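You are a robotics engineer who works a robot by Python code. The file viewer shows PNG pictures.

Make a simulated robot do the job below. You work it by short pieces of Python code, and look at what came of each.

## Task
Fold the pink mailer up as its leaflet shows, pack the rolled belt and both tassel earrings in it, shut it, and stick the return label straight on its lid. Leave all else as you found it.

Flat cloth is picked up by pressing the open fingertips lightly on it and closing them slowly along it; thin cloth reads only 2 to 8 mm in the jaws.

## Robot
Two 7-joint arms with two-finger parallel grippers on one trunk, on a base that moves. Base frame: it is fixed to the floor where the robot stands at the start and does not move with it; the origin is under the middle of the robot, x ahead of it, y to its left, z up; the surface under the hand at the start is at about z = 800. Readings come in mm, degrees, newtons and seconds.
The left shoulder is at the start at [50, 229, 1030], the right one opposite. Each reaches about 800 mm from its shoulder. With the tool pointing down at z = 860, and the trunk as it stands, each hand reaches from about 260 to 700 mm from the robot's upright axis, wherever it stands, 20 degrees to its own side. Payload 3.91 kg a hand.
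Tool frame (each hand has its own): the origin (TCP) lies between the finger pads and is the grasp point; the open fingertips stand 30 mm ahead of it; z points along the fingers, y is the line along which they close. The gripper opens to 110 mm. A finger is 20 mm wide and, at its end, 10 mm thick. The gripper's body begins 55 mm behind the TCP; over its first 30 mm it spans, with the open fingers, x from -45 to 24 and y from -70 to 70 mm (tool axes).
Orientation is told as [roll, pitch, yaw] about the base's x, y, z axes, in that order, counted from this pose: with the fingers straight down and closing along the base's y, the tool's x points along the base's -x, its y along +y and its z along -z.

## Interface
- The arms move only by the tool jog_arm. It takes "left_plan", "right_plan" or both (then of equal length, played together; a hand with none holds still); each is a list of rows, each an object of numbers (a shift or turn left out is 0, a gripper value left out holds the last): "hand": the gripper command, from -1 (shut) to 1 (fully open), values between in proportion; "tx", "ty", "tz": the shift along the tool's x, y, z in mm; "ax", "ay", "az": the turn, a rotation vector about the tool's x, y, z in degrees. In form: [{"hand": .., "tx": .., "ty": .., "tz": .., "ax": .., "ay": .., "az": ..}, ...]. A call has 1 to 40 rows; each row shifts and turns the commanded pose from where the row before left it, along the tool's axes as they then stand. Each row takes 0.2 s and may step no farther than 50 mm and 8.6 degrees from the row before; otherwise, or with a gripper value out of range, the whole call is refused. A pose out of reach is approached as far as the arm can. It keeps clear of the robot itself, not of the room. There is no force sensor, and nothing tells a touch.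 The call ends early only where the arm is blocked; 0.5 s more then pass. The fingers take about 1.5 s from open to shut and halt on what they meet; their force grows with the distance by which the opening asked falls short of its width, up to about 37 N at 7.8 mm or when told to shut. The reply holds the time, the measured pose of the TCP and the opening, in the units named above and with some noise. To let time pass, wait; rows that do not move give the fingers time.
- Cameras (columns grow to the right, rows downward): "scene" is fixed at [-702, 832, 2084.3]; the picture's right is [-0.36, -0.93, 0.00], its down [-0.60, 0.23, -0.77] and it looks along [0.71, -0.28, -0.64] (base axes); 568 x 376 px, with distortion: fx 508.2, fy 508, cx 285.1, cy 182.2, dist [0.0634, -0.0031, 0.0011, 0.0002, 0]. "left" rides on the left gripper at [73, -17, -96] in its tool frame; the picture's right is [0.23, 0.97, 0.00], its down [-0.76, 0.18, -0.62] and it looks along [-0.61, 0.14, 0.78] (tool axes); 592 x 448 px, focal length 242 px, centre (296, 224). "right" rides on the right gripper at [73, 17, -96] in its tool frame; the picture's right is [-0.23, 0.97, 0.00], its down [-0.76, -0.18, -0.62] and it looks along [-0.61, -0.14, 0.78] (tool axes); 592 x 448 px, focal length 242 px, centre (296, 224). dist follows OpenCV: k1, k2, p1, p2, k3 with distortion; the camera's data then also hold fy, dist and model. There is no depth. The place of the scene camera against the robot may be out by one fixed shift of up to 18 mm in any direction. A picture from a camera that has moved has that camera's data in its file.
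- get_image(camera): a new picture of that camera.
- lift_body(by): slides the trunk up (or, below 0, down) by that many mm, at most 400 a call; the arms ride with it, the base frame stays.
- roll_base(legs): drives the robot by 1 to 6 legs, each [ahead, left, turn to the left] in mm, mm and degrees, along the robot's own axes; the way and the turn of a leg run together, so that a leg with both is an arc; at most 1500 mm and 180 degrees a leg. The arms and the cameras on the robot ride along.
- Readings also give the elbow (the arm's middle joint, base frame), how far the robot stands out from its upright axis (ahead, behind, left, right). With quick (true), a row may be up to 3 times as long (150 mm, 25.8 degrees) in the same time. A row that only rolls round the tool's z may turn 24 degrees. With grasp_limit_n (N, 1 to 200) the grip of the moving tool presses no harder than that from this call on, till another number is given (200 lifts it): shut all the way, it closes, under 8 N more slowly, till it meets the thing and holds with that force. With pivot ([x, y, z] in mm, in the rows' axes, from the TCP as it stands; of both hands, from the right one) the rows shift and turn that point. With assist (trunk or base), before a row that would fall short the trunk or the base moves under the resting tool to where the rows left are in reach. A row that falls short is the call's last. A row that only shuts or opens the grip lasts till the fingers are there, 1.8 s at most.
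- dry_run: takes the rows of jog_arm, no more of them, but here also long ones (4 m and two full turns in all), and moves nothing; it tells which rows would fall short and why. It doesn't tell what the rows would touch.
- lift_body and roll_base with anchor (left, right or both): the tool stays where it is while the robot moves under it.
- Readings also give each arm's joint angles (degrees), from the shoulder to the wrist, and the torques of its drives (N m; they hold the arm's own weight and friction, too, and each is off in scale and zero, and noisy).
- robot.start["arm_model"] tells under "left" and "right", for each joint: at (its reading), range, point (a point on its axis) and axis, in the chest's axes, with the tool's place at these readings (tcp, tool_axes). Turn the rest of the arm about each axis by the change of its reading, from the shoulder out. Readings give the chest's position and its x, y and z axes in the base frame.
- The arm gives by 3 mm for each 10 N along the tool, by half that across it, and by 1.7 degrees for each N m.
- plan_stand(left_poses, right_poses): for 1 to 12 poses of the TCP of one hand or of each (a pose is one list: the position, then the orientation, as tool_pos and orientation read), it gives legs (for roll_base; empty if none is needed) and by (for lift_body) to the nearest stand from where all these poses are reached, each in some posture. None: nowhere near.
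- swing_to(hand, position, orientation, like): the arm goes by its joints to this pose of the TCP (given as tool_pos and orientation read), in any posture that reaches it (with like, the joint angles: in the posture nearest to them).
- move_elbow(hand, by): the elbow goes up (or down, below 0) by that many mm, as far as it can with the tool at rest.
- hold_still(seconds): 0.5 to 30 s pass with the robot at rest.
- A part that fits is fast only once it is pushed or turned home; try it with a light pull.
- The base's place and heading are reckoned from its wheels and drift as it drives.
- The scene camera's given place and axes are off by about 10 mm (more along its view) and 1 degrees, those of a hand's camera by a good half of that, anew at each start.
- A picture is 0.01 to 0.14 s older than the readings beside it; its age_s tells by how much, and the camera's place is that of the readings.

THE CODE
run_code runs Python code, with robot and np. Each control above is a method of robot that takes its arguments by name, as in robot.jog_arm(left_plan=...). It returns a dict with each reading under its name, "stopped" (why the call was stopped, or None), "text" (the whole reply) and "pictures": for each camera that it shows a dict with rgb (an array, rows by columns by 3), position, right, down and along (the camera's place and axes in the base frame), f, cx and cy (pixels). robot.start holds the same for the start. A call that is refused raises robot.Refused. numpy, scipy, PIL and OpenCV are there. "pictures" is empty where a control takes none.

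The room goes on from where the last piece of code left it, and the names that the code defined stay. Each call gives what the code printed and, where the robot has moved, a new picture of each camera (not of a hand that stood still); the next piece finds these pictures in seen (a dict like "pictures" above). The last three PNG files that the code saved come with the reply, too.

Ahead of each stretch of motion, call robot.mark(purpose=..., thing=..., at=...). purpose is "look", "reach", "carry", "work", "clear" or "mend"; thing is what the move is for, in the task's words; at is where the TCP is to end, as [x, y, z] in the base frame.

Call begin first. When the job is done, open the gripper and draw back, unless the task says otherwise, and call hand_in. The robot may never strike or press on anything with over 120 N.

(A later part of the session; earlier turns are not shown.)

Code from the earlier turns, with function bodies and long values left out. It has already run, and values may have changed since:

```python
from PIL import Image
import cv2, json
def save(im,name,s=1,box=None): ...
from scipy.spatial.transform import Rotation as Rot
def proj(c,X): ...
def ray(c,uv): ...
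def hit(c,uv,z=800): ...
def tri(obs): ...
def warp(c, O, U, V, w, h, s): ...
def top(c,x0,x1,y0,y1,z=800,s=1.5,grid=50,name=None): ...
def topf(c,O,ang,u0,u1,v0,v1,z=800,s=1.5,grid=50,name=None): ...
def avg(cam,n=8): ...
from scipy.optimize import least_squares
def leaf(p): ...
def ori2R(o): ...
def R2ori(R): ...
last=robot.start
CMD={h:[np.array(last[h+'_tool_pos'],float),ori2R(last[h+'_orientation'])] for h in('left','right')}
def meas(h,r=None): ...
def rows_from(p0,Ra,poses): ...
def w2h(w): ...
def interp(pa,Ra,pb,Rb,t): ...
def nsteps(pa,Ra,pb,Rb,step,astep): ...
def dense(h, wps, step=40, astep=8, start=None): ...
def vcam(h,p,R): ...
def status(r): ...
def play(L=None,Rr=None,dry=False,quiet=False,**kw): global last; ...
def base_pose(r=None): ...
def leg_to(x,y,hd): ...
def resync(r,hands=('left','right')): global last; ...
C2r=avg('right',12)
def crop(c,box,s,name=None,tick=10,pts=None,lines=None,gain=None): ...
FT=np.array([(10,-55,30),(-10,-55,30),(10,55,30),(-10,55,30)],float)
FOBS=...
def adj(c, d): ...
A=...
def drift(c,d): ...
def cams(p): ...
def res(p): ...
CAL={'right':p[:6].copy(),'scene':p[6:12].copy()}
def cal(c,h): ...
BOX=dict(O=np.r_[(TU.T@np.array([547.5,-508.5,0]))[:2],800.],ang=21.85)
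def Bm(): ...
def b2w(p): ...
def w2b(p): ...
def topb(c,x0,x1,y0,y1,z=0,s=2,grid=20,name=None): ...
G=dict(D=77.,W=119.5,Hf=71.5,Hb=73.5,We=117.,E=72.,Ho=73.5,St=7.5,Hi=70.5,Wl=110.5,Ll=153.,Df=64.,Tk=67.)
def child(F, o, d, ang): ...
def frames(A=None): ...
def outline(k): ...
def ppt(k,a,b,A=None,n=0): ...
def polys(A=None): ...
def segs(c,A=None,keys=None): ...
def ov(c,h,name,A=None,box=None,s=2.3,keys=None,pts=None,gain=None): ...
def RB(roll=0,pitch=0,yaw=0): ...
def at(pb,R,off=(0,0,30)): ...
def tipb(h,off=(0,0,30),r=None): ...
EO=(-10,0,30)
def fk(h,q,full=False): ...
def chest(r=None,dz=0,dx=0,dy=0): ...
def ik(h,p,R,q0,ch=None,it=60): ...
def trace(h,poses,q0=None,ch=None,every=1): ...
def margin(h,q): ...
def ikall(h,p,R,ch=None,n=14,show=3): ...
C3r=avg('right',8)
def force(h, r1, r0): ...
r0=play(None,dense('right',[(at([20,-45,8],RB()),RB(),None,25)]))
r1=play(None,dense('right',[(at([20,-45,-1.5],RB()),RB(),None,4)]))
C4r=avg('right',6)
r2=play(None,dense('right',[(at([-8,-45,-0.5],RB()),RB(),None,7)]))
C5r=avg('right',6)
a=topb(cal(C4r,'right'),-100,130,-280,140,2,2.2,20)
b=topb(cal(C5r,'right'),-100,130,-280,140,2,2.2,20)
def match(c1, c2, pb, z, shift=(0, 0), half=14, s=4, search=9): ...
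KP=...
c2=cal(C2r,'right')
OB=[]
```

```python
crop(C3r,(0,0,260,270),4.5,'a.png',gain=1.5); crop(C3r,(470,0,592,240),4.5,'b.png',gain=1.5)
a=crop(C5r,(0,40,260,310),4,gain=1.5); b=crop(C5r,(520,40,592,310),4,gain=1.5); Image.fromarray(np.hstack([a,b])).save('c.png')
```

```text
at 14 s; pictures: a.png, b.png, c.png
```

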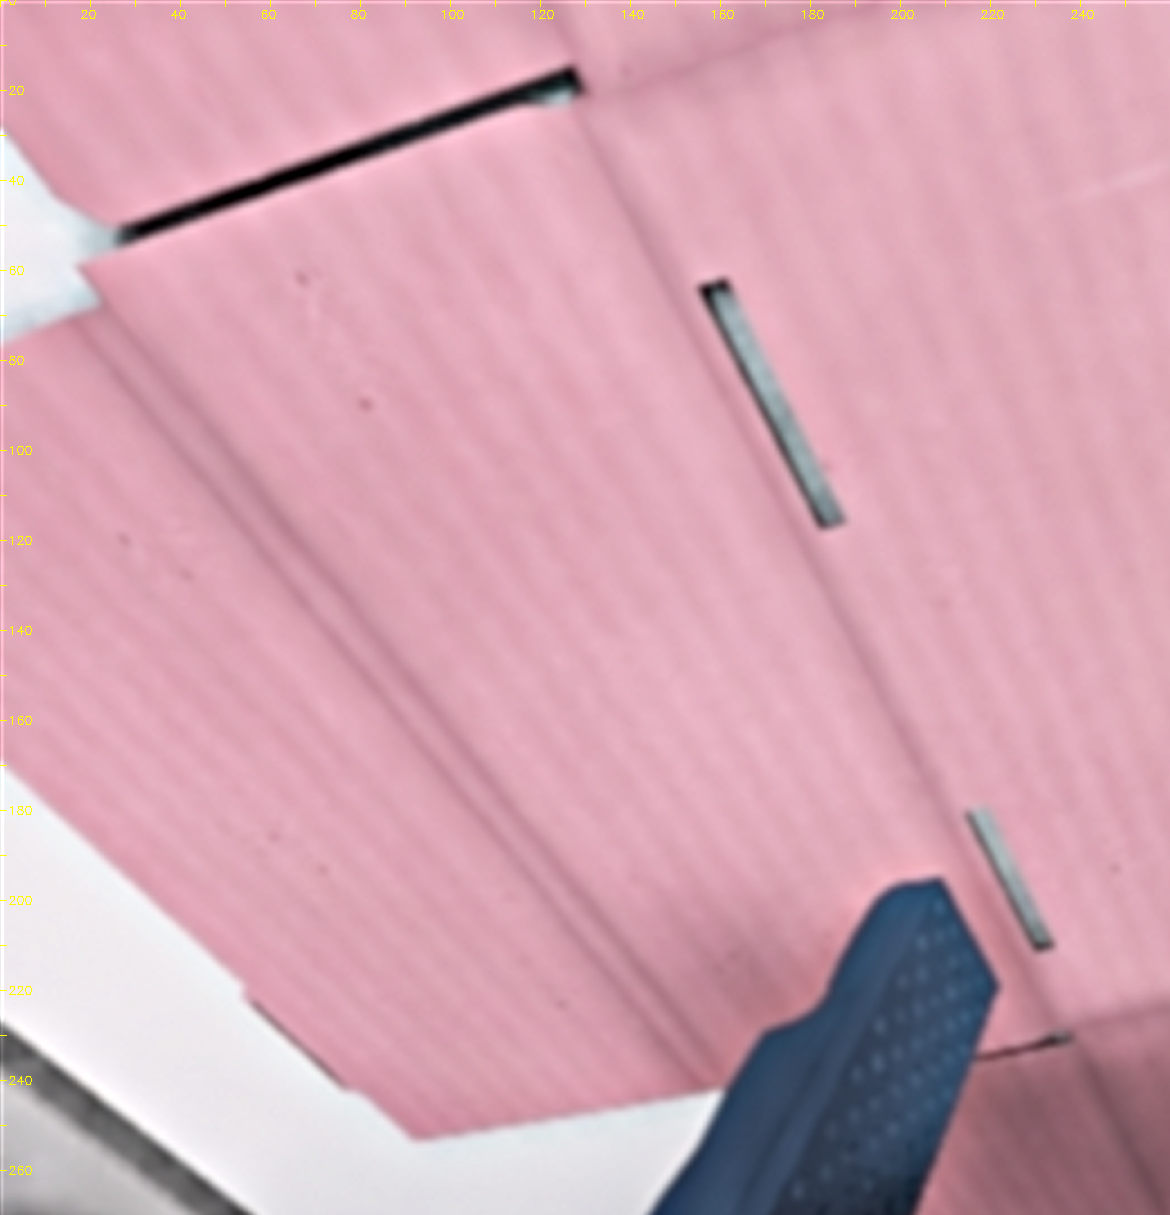

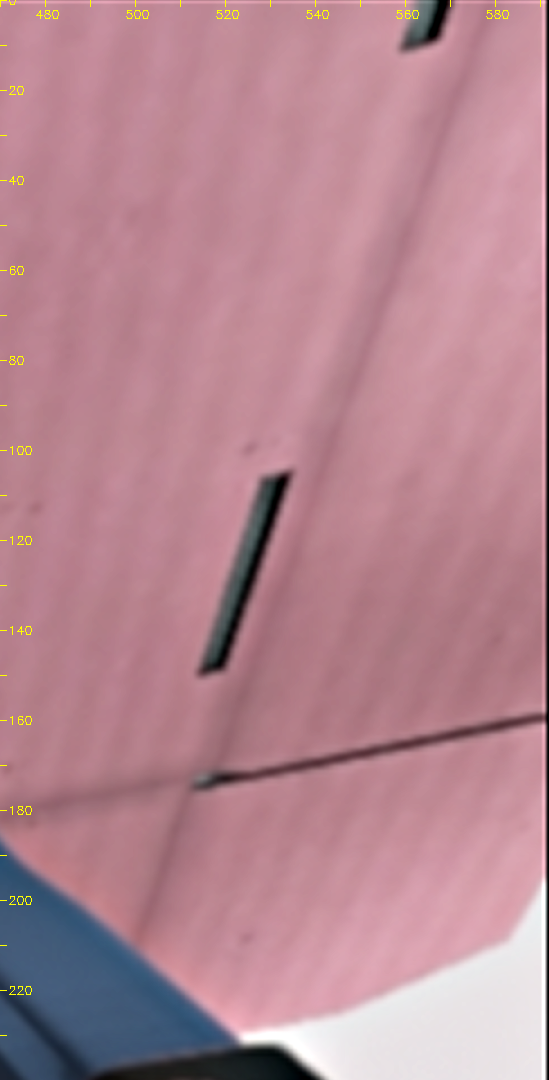

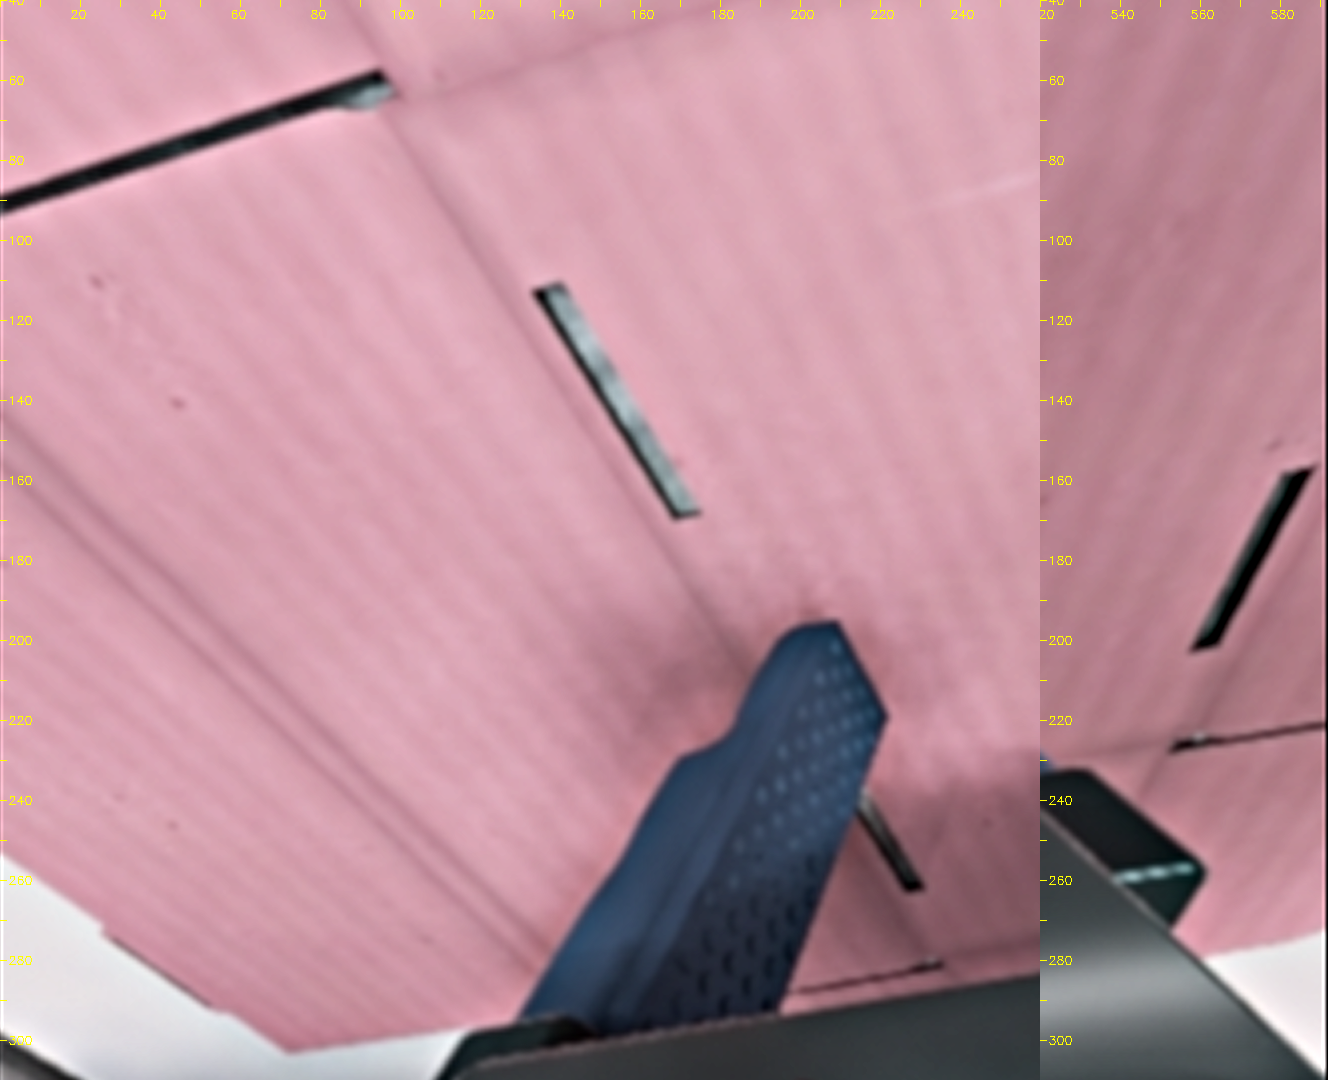

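```python
A['riB']=(156,212.8)
A3={'sRF1':(158.4,62.9),'sRF2':(185.1,116.9),'sRB1':(217.1,180),'sRB2':(232,210.7),'bFR':(128.6,22.9),'roF':(16.9,59.1),'riB':(92.4,253.6),'bBR':(236,228.9),'sLF2':(563.3,10.2),'sLB1':(531.8,105.1),'sLB2':(516.9,149.6),'bBL':(517.8,171.6)}
A5={'sRF1':(136.8,111.5),'sRF2':(172,169.3),'sRB2':(228.8,262.5),'bFR':(96.3,67.5),'riB':(72.5,303.3),'sLB1':(585,157.3),'sLB2':(561,202.3),'bBL':(560,223.3),'bBR':(233,279.5)}
def mp(g):
    D,W,sy,s1,s2,iy,ix,oy,ox=g; M={}
    for s,k in((1,'L'),(-1,'R')):
        M['bF'+k]=(-D,s*W); M['bB'+k]=(D,s*W); M['s%sF1'%k]=(-s2,s*sy); M['s%sF2'%k]=(-s1,s*sy); M['s%sB1'%k]=(s1,s*sy); M['s%sB2'%k]=(s2,s*sy)
        M[k.lower()+'iF']=(-ix,s*iy); M[k.lower()+'iB']=(ix,s*iy); M[k.lower()+'oF']=(-ox,s*oy)
    return M
def place(xy,pose,z):
    a=np.radians(pose[2]); return b2w([pose[0]+xy[0]*np.cos(a)-xy[1]*np.sin(a),pose[1]+xy[0]*np.sin(a)+xy[1]*np.cos(a),z])
def wadj(c,d):
    o=dict(c); Rw=Rot.from_rotvec(np.radians(d[3:6])).as_matrix(); o['position']=c['position']+d[:3]
    for k in('right','down','along'): o[k]=Rw@c[k]
    return o
def res(p):
    M=mp(p[6:15]); r=[]
    for i,(C,O,pose) in enumerate(((C2r,A,p[15:18]),(C3r,A3,p[15:18]),(C5r,A5,p[18:21]))):
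        d=p[23+6*i:29+6*i]; c=wadj(adj(C,p[:6]),d); r+=list(d[:3]/0.6)+list(d[3:]/0.08)
        for k in O:
            if k in M: r+=list((proj(c,place(M[k],pose,p[21]))-O[k])/0.6)
    r+=list(((proj(adj(vcam('right',[0,0,0],np.eye(3)),p[:6]),FT+[0,0,p[22]])-FOBS['right'])/0.7).ravel())
    r+=list(p[:3]/5)+list(p[3:6]/0.6)+[p[22]/1.0,(3.65+p[37]-p[22]-p[21])/0.4]
    return np.array(r)
s=least_squares(res,np.r_[CAL['right'],77,119.5,113.8,24.5,55.5,271,70.5,193,78.5,0,0,0,-7,0,0,2,0,np.zeros(18)]); p=s.x
np.set_printoptions(suppress=True,linewidth=160)
print('mount',p[:6].round(2),'\ngeom',p[6:15].round(1),'\npose0',p[15:18].round(2),'pose1',p[18:21].round(2),'z',p[21].round(2),'dtip',p[22].round(2),'\n',p[23:].round(2),np.sqrt((s.fun**2).mean()),np.abs(s.fun).max())
print(s.fun[-16:].round(1))
```

```text
mount [-5.12  1.64  1.1   0.23  0.25  0.83] 
geom [ 75.2 118.3 112.5  24.3  55.4 267.7  69.6 191.5  76.6] 
pose0 [-5.07 -1.27  0.52] pose1 [-12.65  -1.33   0.48] z 3.39 dtip 0.01 
 [ 0.06  0.06 -0.61  0.01  0.03 -0.02 -0.06 -0.06  0.47  0.01  0.    0.02 -0.   -0.    0.15 -0.01 -0.04 -0.  ] 0.7112398549196501 2.375538238828767
[-0.1 -1.5  1.8  0.5 -0.5 -1.3 -1.1  1.9 -1.   0.3  0.2  0.4  0.4  1.4  0.   1. ]
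at 14 s; pictures: none, as the robot has not moved
```

```python
CAL['right']=p[:6].copy()
def setbox(pose,z=0):
    O=b2w([pose[0],pose[1],z]); BOX['O']=O; BOX['ang']+=pose[2]
B_old=dict(BOX); setbox(p[15:18],p[21]); B0=dict(BOX); BOX.update(B_old); setbox(p[18:21],p[21]); B1=dict(BOX)
def topb(c,x0,x1,y0,y1,z=0,s=2,grid=20,name=None): return topf(c,BOX['O'],BOX['ang'],x0,x1,y0,y1,BOX['O'][2]+z,s,grid,name)
BOX.update(B0); c=wadj(cal(C2r,'right'),p[23:29])
topb(c,-160,110,-290,0,0,4.5,20,'a.png'); topb(c,-160,320,-20,290,0,2.6,20,'b.png')
BOX.update(B1); print(B1)
```

```text
{'O': array([ 684.72283526, -275.20868945,  803.38559049]), 'ang': np.float64(22.17921078834997)}
at 14 s; pictures: a.png, b.png
```

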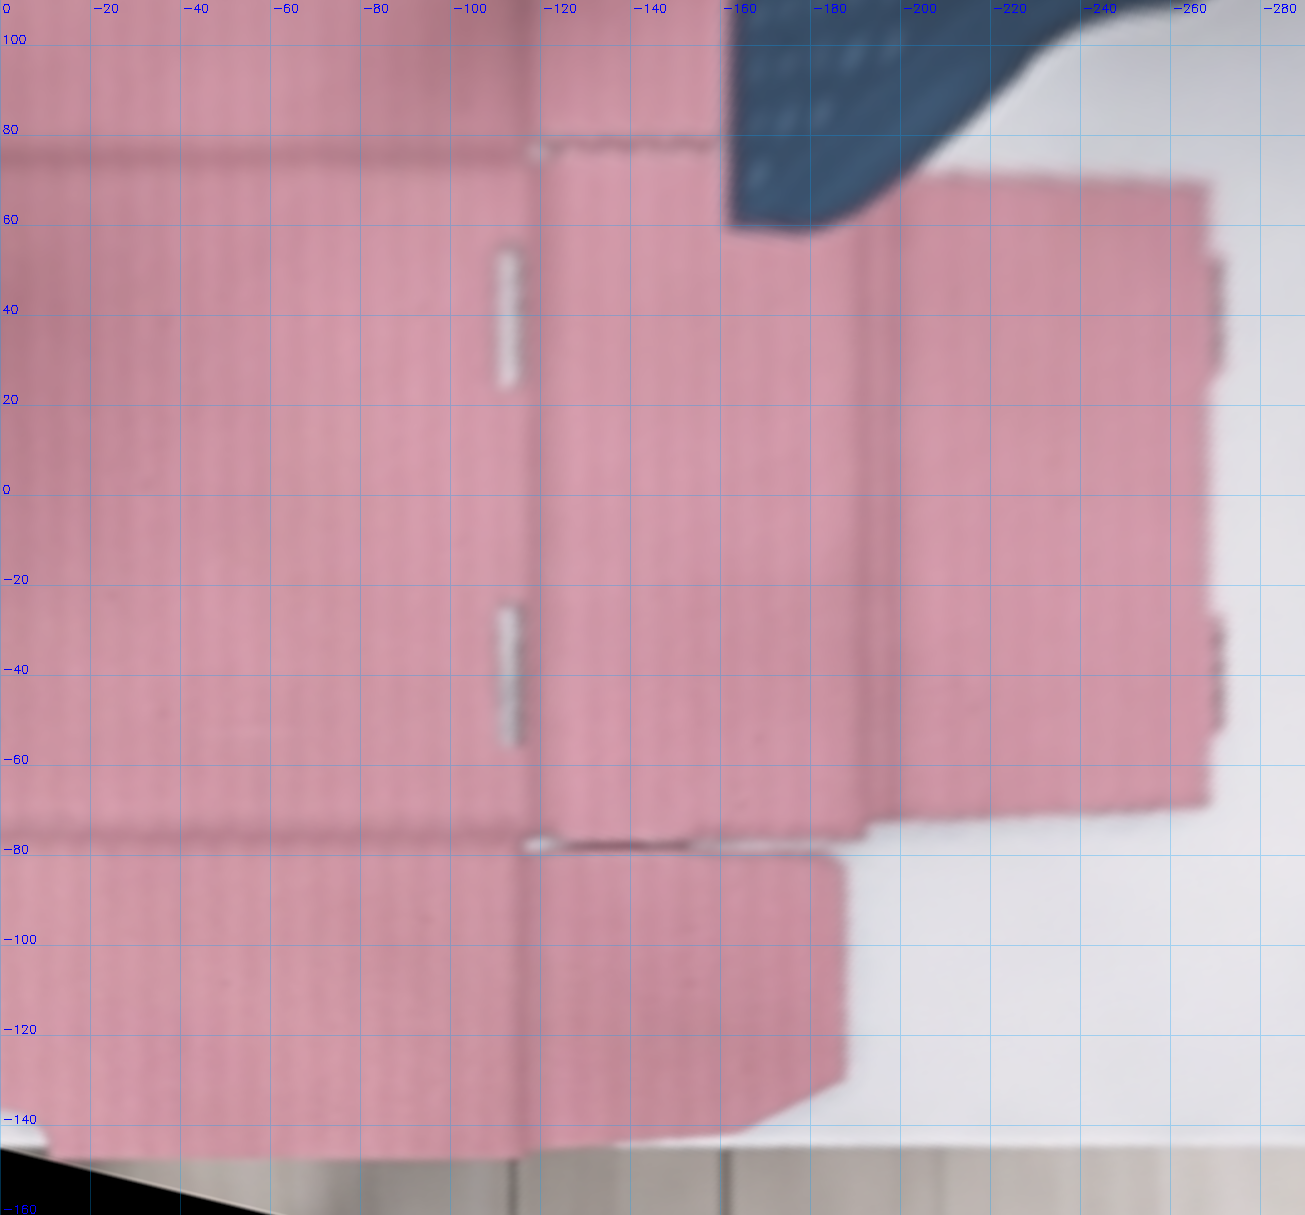

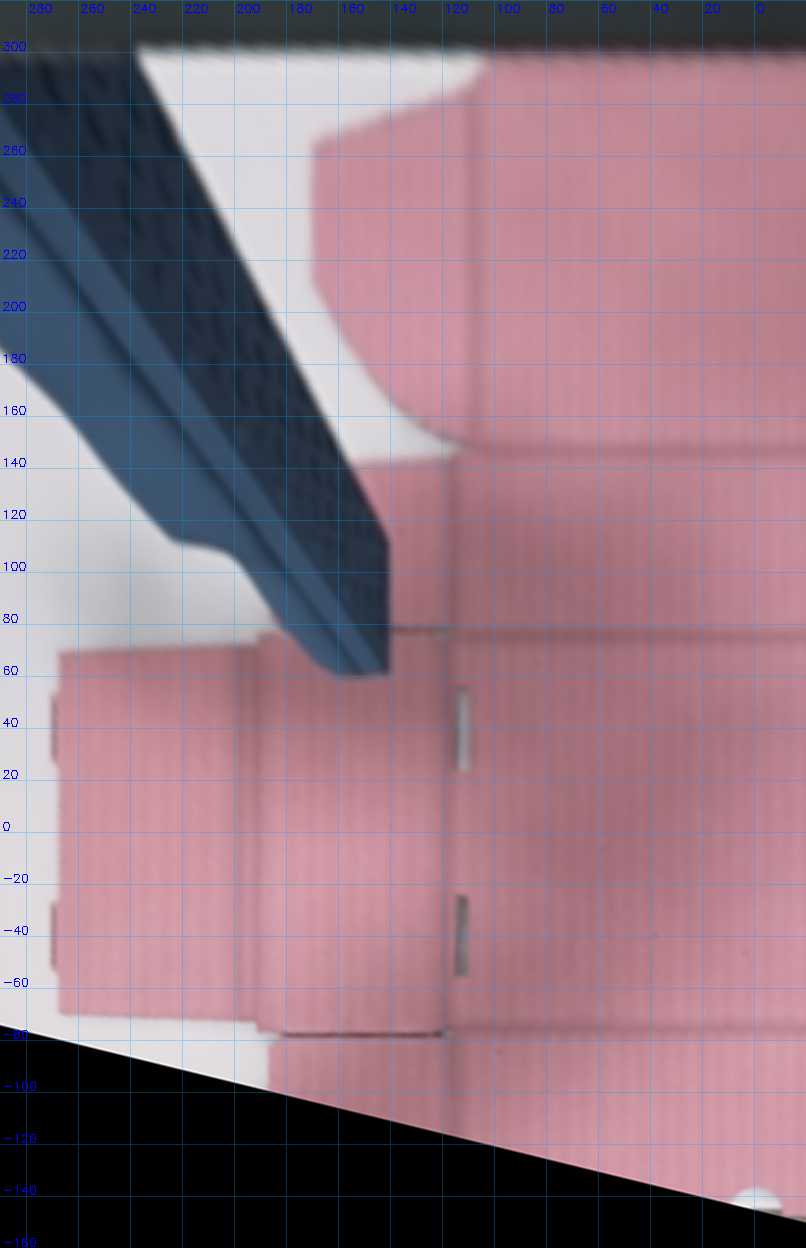

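```python
G.update(D=75.4,W=118.4,Hf=72.,Hb=71.7,We=115.7,E=72.,Ho=73.,St=7.1,Hi=69.7,Wl=108.,Ll=150.,Df=62.5,Tk=66.)
def outline(k):
    g=G; rect=lambda w,h:[(-w,0),(w,0),(w,h),(-w,h)]
    if k=='base': return [(-g['W'],-g['D']),(g['W'],-g['D']),(g['W'],g['D']),(-g['W'],g['D'])]
    if k=='f': return [(-g['We'],0),(g['We'],0),(g['We'],g['Hf']),(11,g['Hf']),(7,g['Hf']-8),(0,g['Hf']-11),(-7,g['Hf']-8),(-11,g['Hf']),(-g['We'],g['Hf'])]
    if k=='b': return rect(g['We'],g['Hb'])
    if k=='lid': return rect(g['Wl'],g['Ll'])
    if k=='t': return [(-105,0),(105,0),(104,51),(99,62),(88,g['Tk']),(-88,g['Tk']),(-99,62),(-104,51)]
    if k[0]=='e': return [(3.3,0),(70,0),(66,49),(54.2,g['E']),(7,g['E']),(3.3,68)]
    if k[0]=='o': return rect(76.7,g['Ho'])
    if k[0]=='s': return rect(72.7,g['St'])
    if k[0]=='i': h=g['Hi']; return [(-72.5,0),(72.5,0),(69.6,h),(54,h),(52.5,h+3),(27.5,h+3),(26,h),(-26,h),(-27.5,h+3),(-52.5,h+3),(-54,h),(-69.6,h)]
    if k[0]=='d': return [(1,0),(139,0),(118,62.5),(65,62.5),(41,49),(18,30),(6,14)]
RLf=RB(0,-25,0)
pL=at([-172,75,55],RLf,EO)
q,e,el=ik('left',pL,RLf,[75,32,-100,130,45,-90,100]); print(q.round(),e,el.round())
q0=np.array(last['left_joint angles']); o,C=chest()
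for t in np.linspace(0,1,7):
    pp,RR,pts,axs=fk('left',q0+(q-q0)*t,True); print(w2b(C@pp+o).round(),w2b(C@pts[5]+o).round(),w2b(C@pts[3]+o).round())
print(tipb('right'))
```

```text
[  80.   28. -107.  141.   45.  -94.  116.] 0.021087679511237682 [-164.  351.  292.]
[-60. 338. 286.] [-200.  298.  409.] [-409.  505.  470.]
[-85. 364. 224.] [-207.  327.  365.] [-428.  528.  395.]
[-100.  323.  160.] [-204.  311.  319.] [-410.  530.  319.]
[-112.  240.  118.] [-199.  257.  287.] [-359.  510.  262.]
[-136.  152.   99.] [-207.  184.  273.] [-290.  471.  236.]
[-170.   91.   89.] [-235.  116.  266.] [-219.  416.  248.]
[-194.   75.   78.] [-274.   75.  250.] [-164.  351.  292.]
[  6.30257199 -42.96132699   0.31463797]
at 14 s; pictures: none, as the robot has not moved
```

```python
robot.mark(purpose='reach',thing='front wall of the pink mailer',at=list(pL))
r=robot.swing_to(hand='left',position=[float(x) for x in pL],orientation=[float(x) for x in R2ori(RLf)],like=[float(x) for x in q])
last=r; CMD['left']=[pL.copy(),RLf.copy()]; status(r)
C6l=avg('left',6)
ov(C6l,'left','a.png',pts=[[-137.2,y,-2] for y in range(-200,300,25)])
```

```text
left pos [ 477.7 -280.   881.5] ori [0.1, -25.1, 22.4] w 110.1 | err [ 0.7 -1.1  0.2] [ 0.1 -0.1  0.3] q [79, 28, -106, 141, 45, -95, 116]
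right pos [ 703.8 -313.2  832.6] ori [0.0, -0.1, 21.9] w 109.8 | err [-1.4  0.9  3.1] [ 0.  -0.1  0.2] q [76, 15, -92, 77, -102, 81, -117]
t 17.8 stopped None chest [231.7, -467.2, 1148.4]
at 18 s; pictures: scene, left, a.png
```

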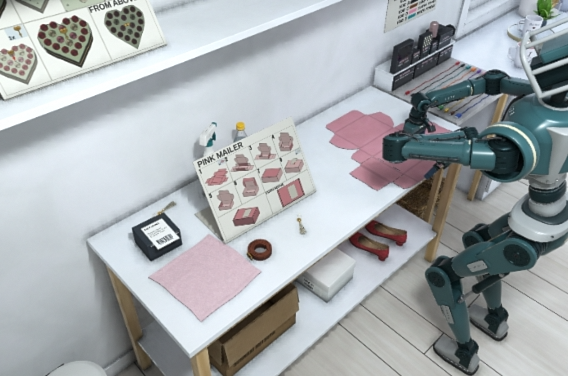

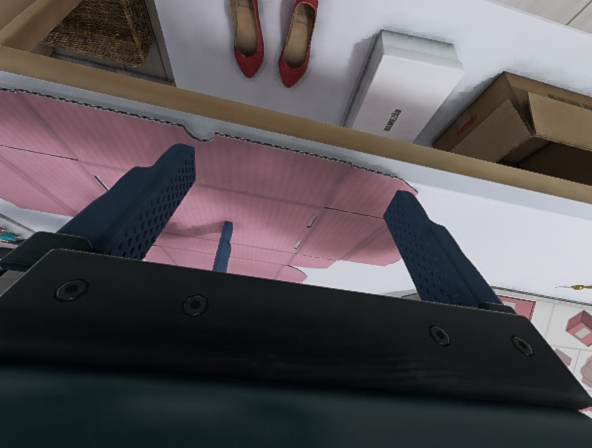

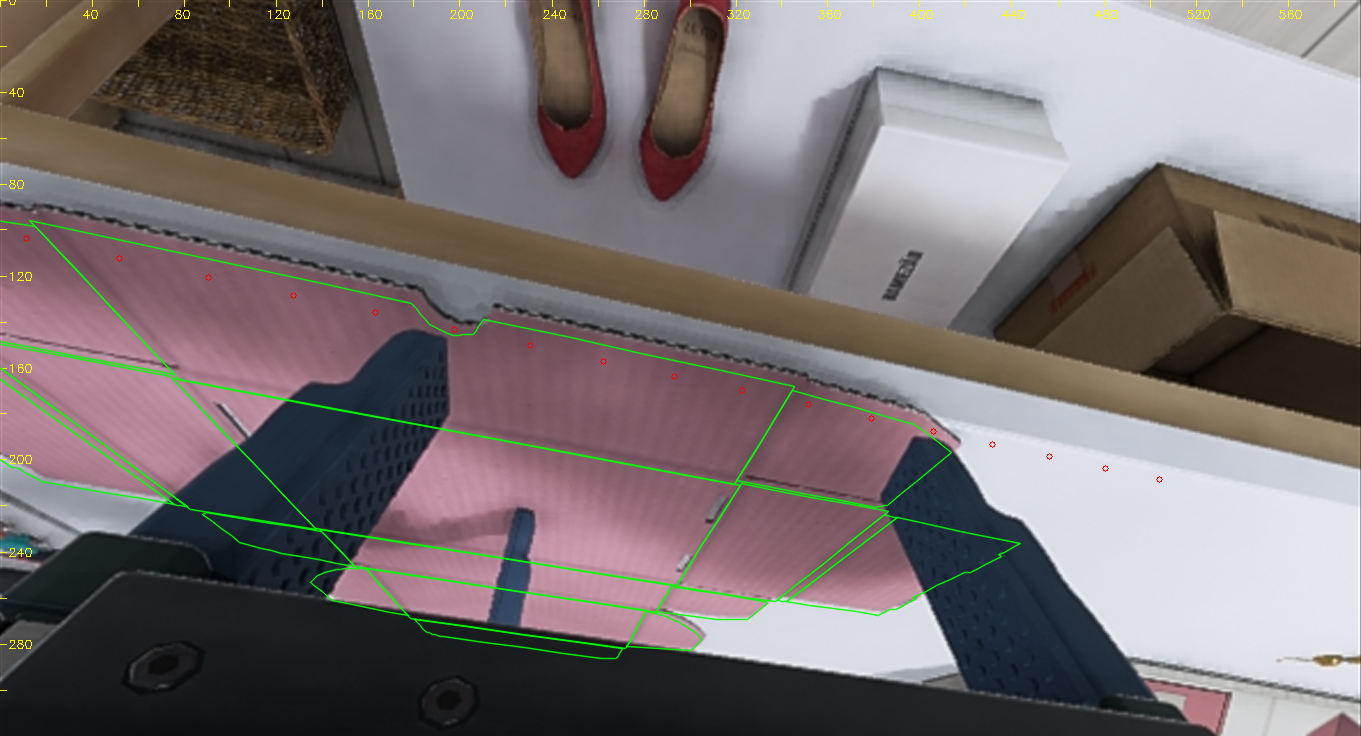

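```python
crop(C6l,(0,70,240,230),5.6,'a.png',gain=1.7); crop(C6l,(200,120,440,300),5.6,'b.png',gain=1.7);
```

```text
at 18 s; pictures: a.png, b.png
```

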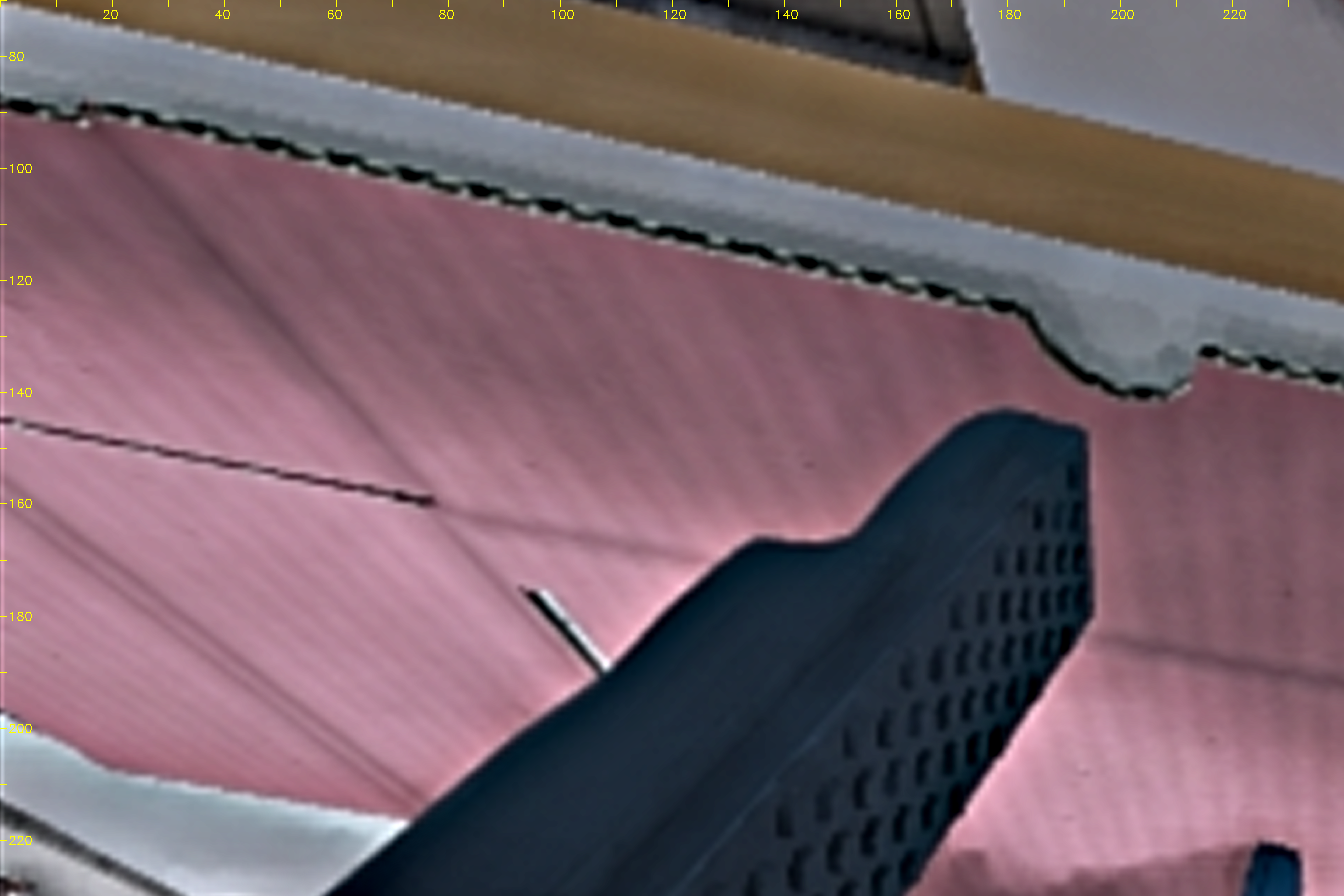

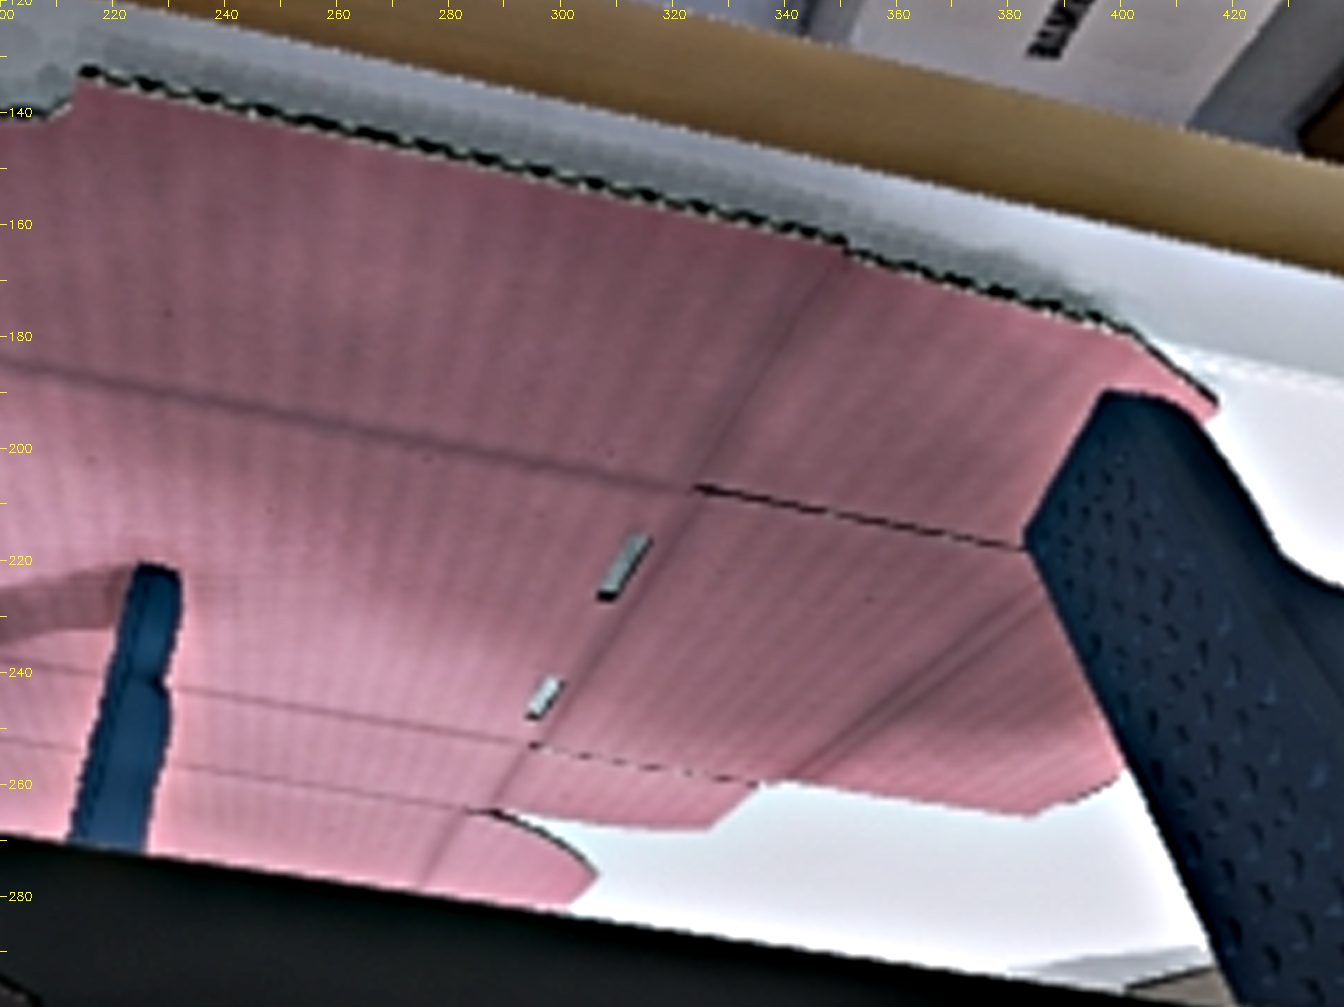

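```python
MP={k:np.r_[v,0] for k,v in mp([75.3,118.3,112.5,24.3,55.4,268,69.6,191.4,76.7]).items()}
MP.update(fwR=np.array([-147.4,-115.7,0]),fwL=np.array([-147.4,115.7,0]),lfe2=np.array([-129.6,187.7,0]),dL1=np.array([212,170.5,0]))
L6={'fwR':(15.7,91.8),'fwL':(350.9,164.6),'bFR':(76.8,161),'bFL':(325,208.4),'sRF1':(95,175.4),'sLF1':(314.6,215.5),'sLF2':(308,227.5),'sLB1':(298.9,241.3),'sLB2':(295.5,248.6),'bBL':(295.5,252.7),'liB':(383.9,265.7),'riB':(19.3,207.1),'lfe2':(417.3,193.2),'dL1':(306.8,276.3)}
def res(p):
    c=wadj(adj(C6l,p[:6]),p[6:12]); r=[]
    for k,uv in L6.items(): r+=list((proj(c,b2w(MP[k]))-uv)/0.7)
    r+=list(((proj(adj(vcam('left',[0,0,0],np.eye(3)),p[:6]),FT)-FOBS['left'])/0.7).ravel())
    return np.r_[r,p[:3]/6,p[3:6]/0.6,p[6:9]/1.5,p[9:12]/0.15]
s=least_squares(res,np.r_[CAL['left'],np.zeros(6)]); print(s.x.round(2),Bm().T@s.x[6:9]); print(s.fun.round(1))
CAL['left']=s.x[:6].copy()
c=wadj(cal(C6l,'left'),s.x[6:12]); print('table edge',w2b(hit(c,(410,183),BOX['O'][2]-2)),w2b(hit(c,(440,188.5),BOX['O'][2]-2)))
```

```text
[-0.72  0.63 11.42 -0.58 -0.17  0.2   3.07 -1.51  1.66 -0.   -0.08 -0.06] [ 2.27052985 -2.5561697   1.65877083]
[-0.4 -0.9 -1.3  0.1  0.5  0.8 -0.2  0.1  0.9  0.4 -0.2  0.5 -0.5 -0.6  0.5 -0.5 -0.9 -0.7  0.6  0.1 -0.1 -0.1 -0.   0.3  0.7  0.9 -0.1  0.2  0.3 -1.3  0.5
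  1.3  1.  -1.7 -1.5  1.6 -0.1  0.1  1.9 -1.  -0.3  0.3  2.  -1.   1.1 -0.  -0.5 -0.4]
table edge [-139.09765813  173.76330838   -2.        ] [-140.3227494   201.63329849   -2.        ]
at 18 s; pictures: none, as the robot has not moved
```

```python
C6r=avg('right',6); print(C6r['position'],C5r['position'])
ov(C6r,'right','a.png',gain=1.5)
r=robot.get_image(camera='right'); print(r.keys(), r['text'])
```

```text
[ 630.  -325.9  928.5] [ 632.  -325.5  929.4]
dict_keys(['stopped', 'text', 'taken', 'pictures']) taken
at 18 s; pictures: a.png
```

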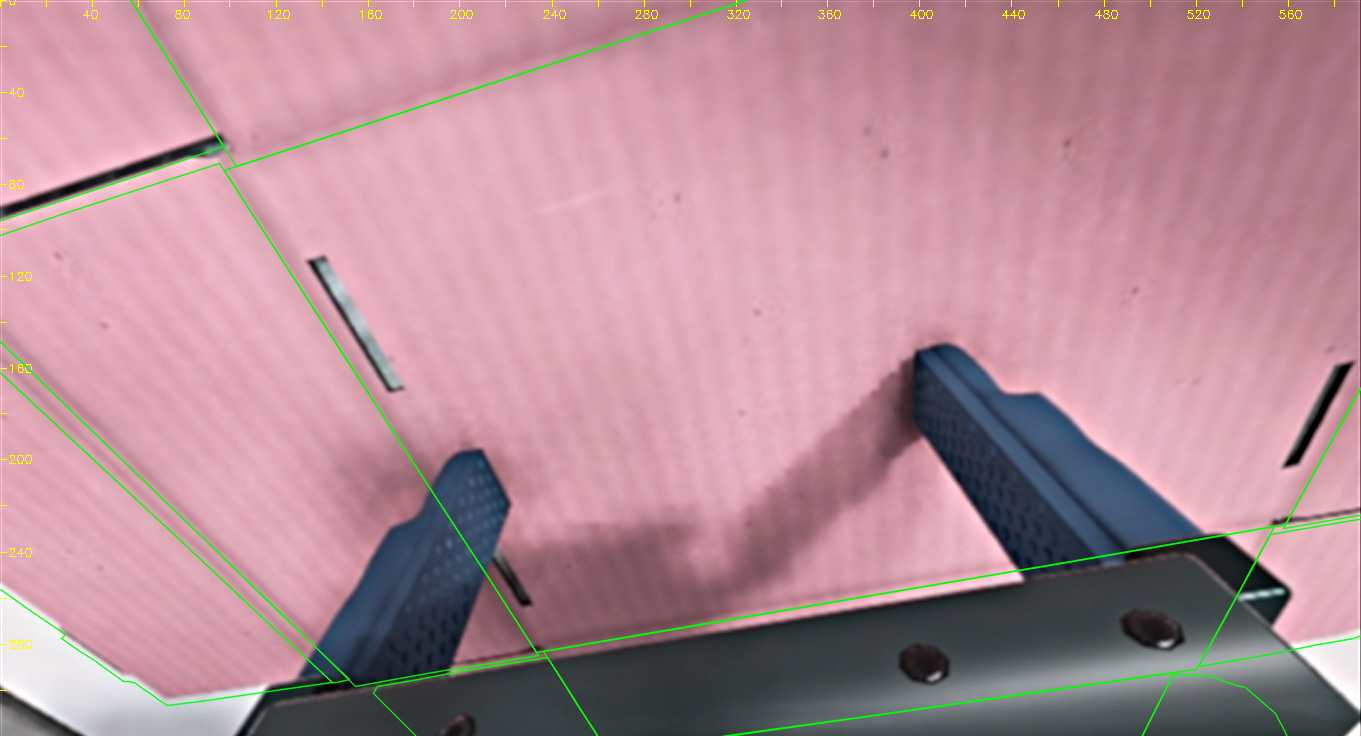

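```python
LOFF=np.array([-2.2,2.5,-1.6])
def atL(pb,R,off=(0,0,30)): return at(np.array(pb,float)+LOFF,R,off)
def arcF(th,r=57,y=75): t=np.radians(th); return [-G['D']-r*np.cos(t),y,r*np.sin(t)]
robot.mark(purpose='work',thing='front wall of the pink mailer: fold it up',at=list(atL(arcF(113),RLf,EO)))
W=[(atL([-163,75,5],RLf,EO),RLf,40,17),(atL([-156,75,-20],RLf,EO),RLf,40,13),(atL([-141,75,-21],RLf,EO),RLf,40,6),(atL([-141,75,8],RLf,EO),RLf,None,8),(atL([-130,75,27],RLf,EO),RLf,None,8)]
L=dense('left',W)
play(L+dense('left',[(atL(arcF(t),RLf,EO),RLf) for t in (45,80,113)],start=L[-1][:2]),dry=True)
r=play(L)
C7l=avg('left',4)
ov(C7l,'left','a.png',A=dict(f=35))
```

```text
left every row is in reach
left pos [ 510.3 -261.3  850.7] ori [0.2, -24.6, 22.0] w 39.3 | err [-2.6  0.3 -1. ] [ 0.   0.4 -0.1] q [78, 31, -109, 133, 42, -87, 109]
right pos [ 706.4 -314.2  833.9] ori [0.1, -0.2, 21.7] w 109.9 | err [ 1.2 -0.1  4.4] [ 0.2 -0.1  0. ] q [76, 15, -92, 77, -103, 81, -117]
t 21.3 stopped None chest [231.4, -467.0, 1148.8]
at 21 s; pictures: scene, left, a.png
```

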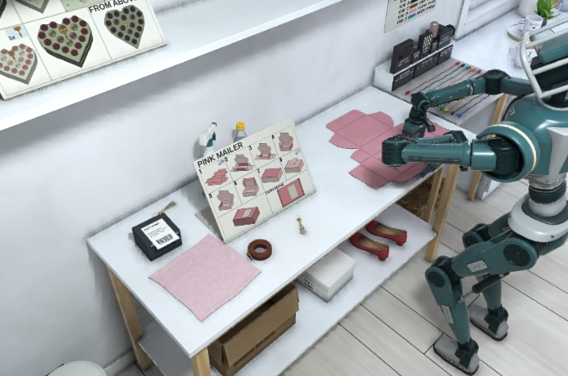

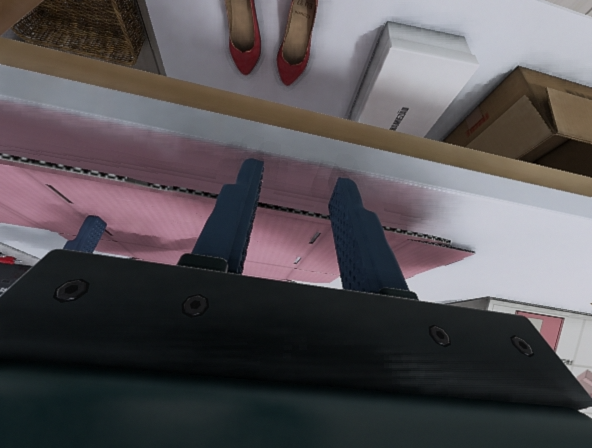

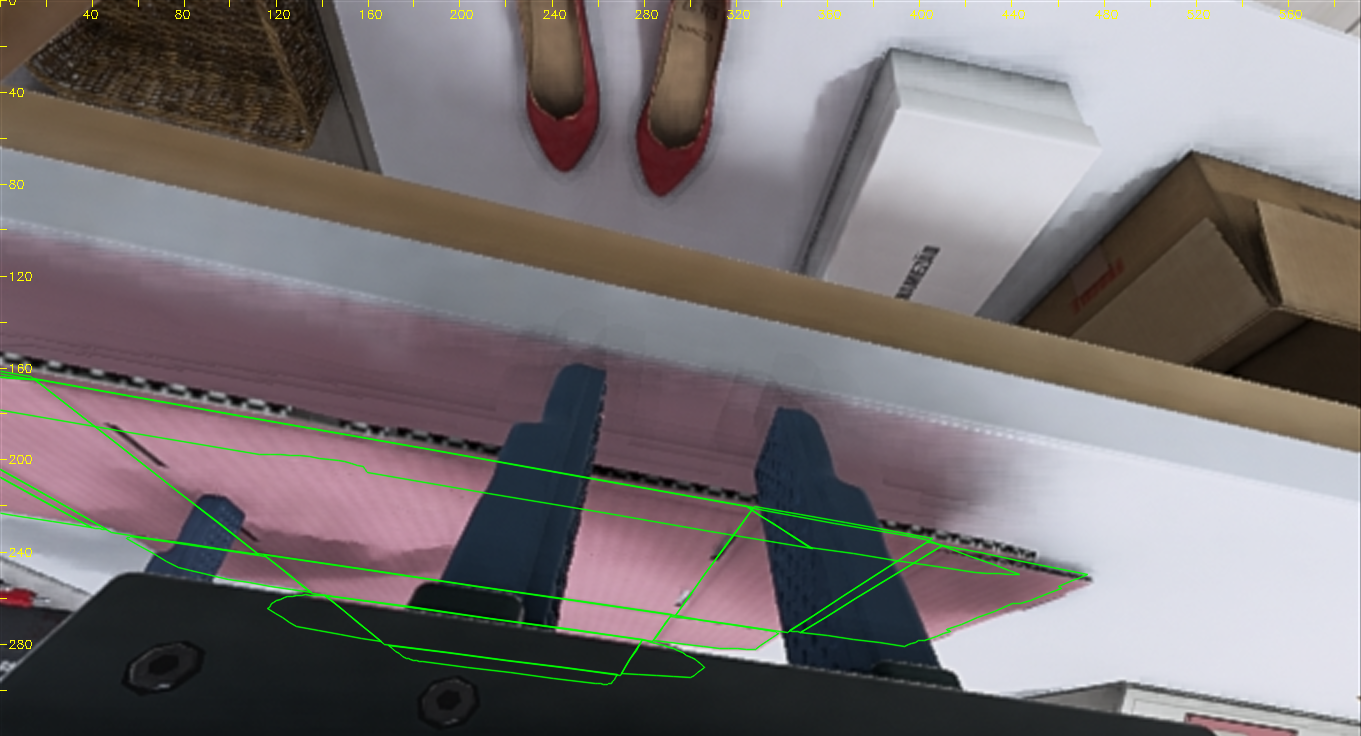

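```python
C7r=avg('right',4)
def blend(a,b,name,box=None,s=2):
    im=np.stack([a['rgb'].mean(2),b['rgb'].mean(2),b['rgb'].mean(2)],-1).astype(np.uint8)
    crop(im,box or (0,0,592,320),s,name,tick=20)
blend(C6r,C7r,'a.png')
print(last['left_joint torques'],last['right_joint torques'],r2['right_joint torques'])
```

```text
[12.51, 0.13, 7.53, 0.64, -1.94, -0.09, 0.11] [10.62, -1.23, 2.24, 1.87, 0.82, 0.35, -0.16] [11.44, -0.49, 2.87, 1.91, 0.64, 0.16, 0.04]
at 21 s; pictures: a.png
```

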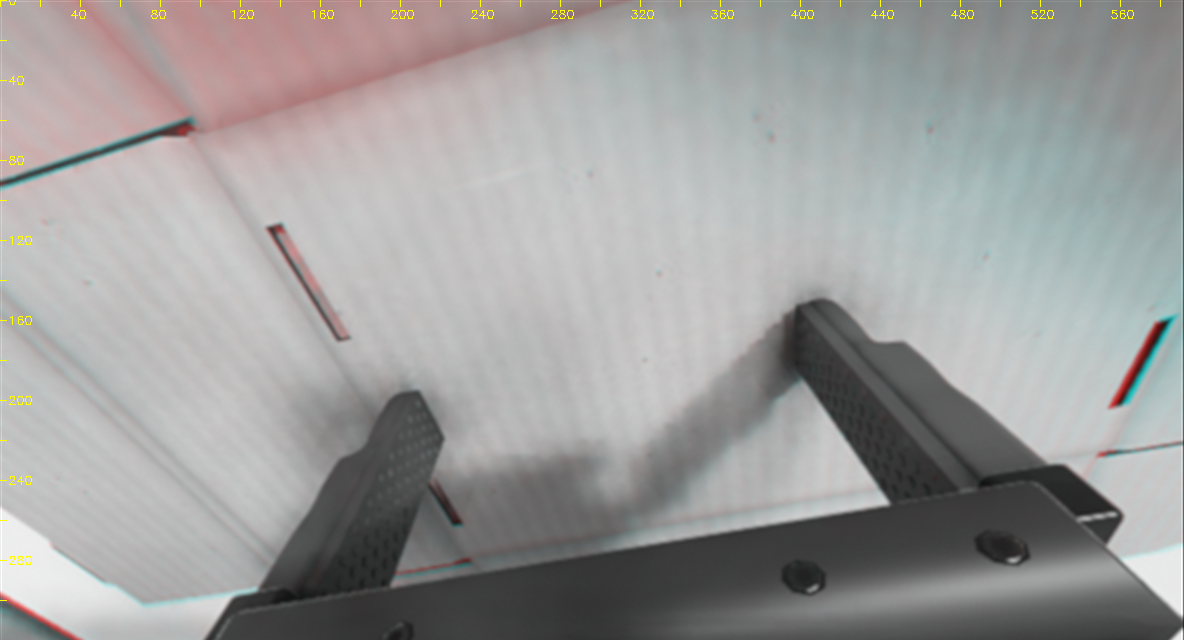

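```python
LOFF=np.array([-1.,2.5,-1.])
L=dense('left',[(atL(arcF(t,r),RLf,EO),RLf) for t,r in ((37,59),(48,58),(59,57),(70,57),(81,57),(92,57),(103,57),(113,57))],step=14)
r=play(L)
C8l=avg('left',4); C8r=avg('right',4)
ov(C8l,'left','a.png',A=dict(f=115)); ov(C8r,'right','b.png',A=dict(f=115))
print(last['left_joint torques'],last['right_joint torques'])
```

```text
left pos [ 584.2 -233.2  878.5] ori [0.0, -24.8, 22.1] w 39.6 | err [-1.  -1.1  0.7] [-0.1  0.2 -0.1] q [84, 32, -104, 121, 52, -80, 96]
right pos [ 705.3 -313.3  832.8] ori [-0.1, -0.1, 21.9] w 109.8 | err [0.1 0.8 3.3] [-0.1 -0.1  0.2] q [76, 15, -92, 77, -102, 81, -117]
t 23.3 stopped None chest [231.0, -467.7, 1149.7]
[11.81, 0.25, 6.6, -0.44, -1.3, 0.16, 0.15] [12.27, -0.68, 3.24, 1.8, 0.46, 0.11, -0.03]
at 23 s; pictures: scene, left, a.png, b.png
```

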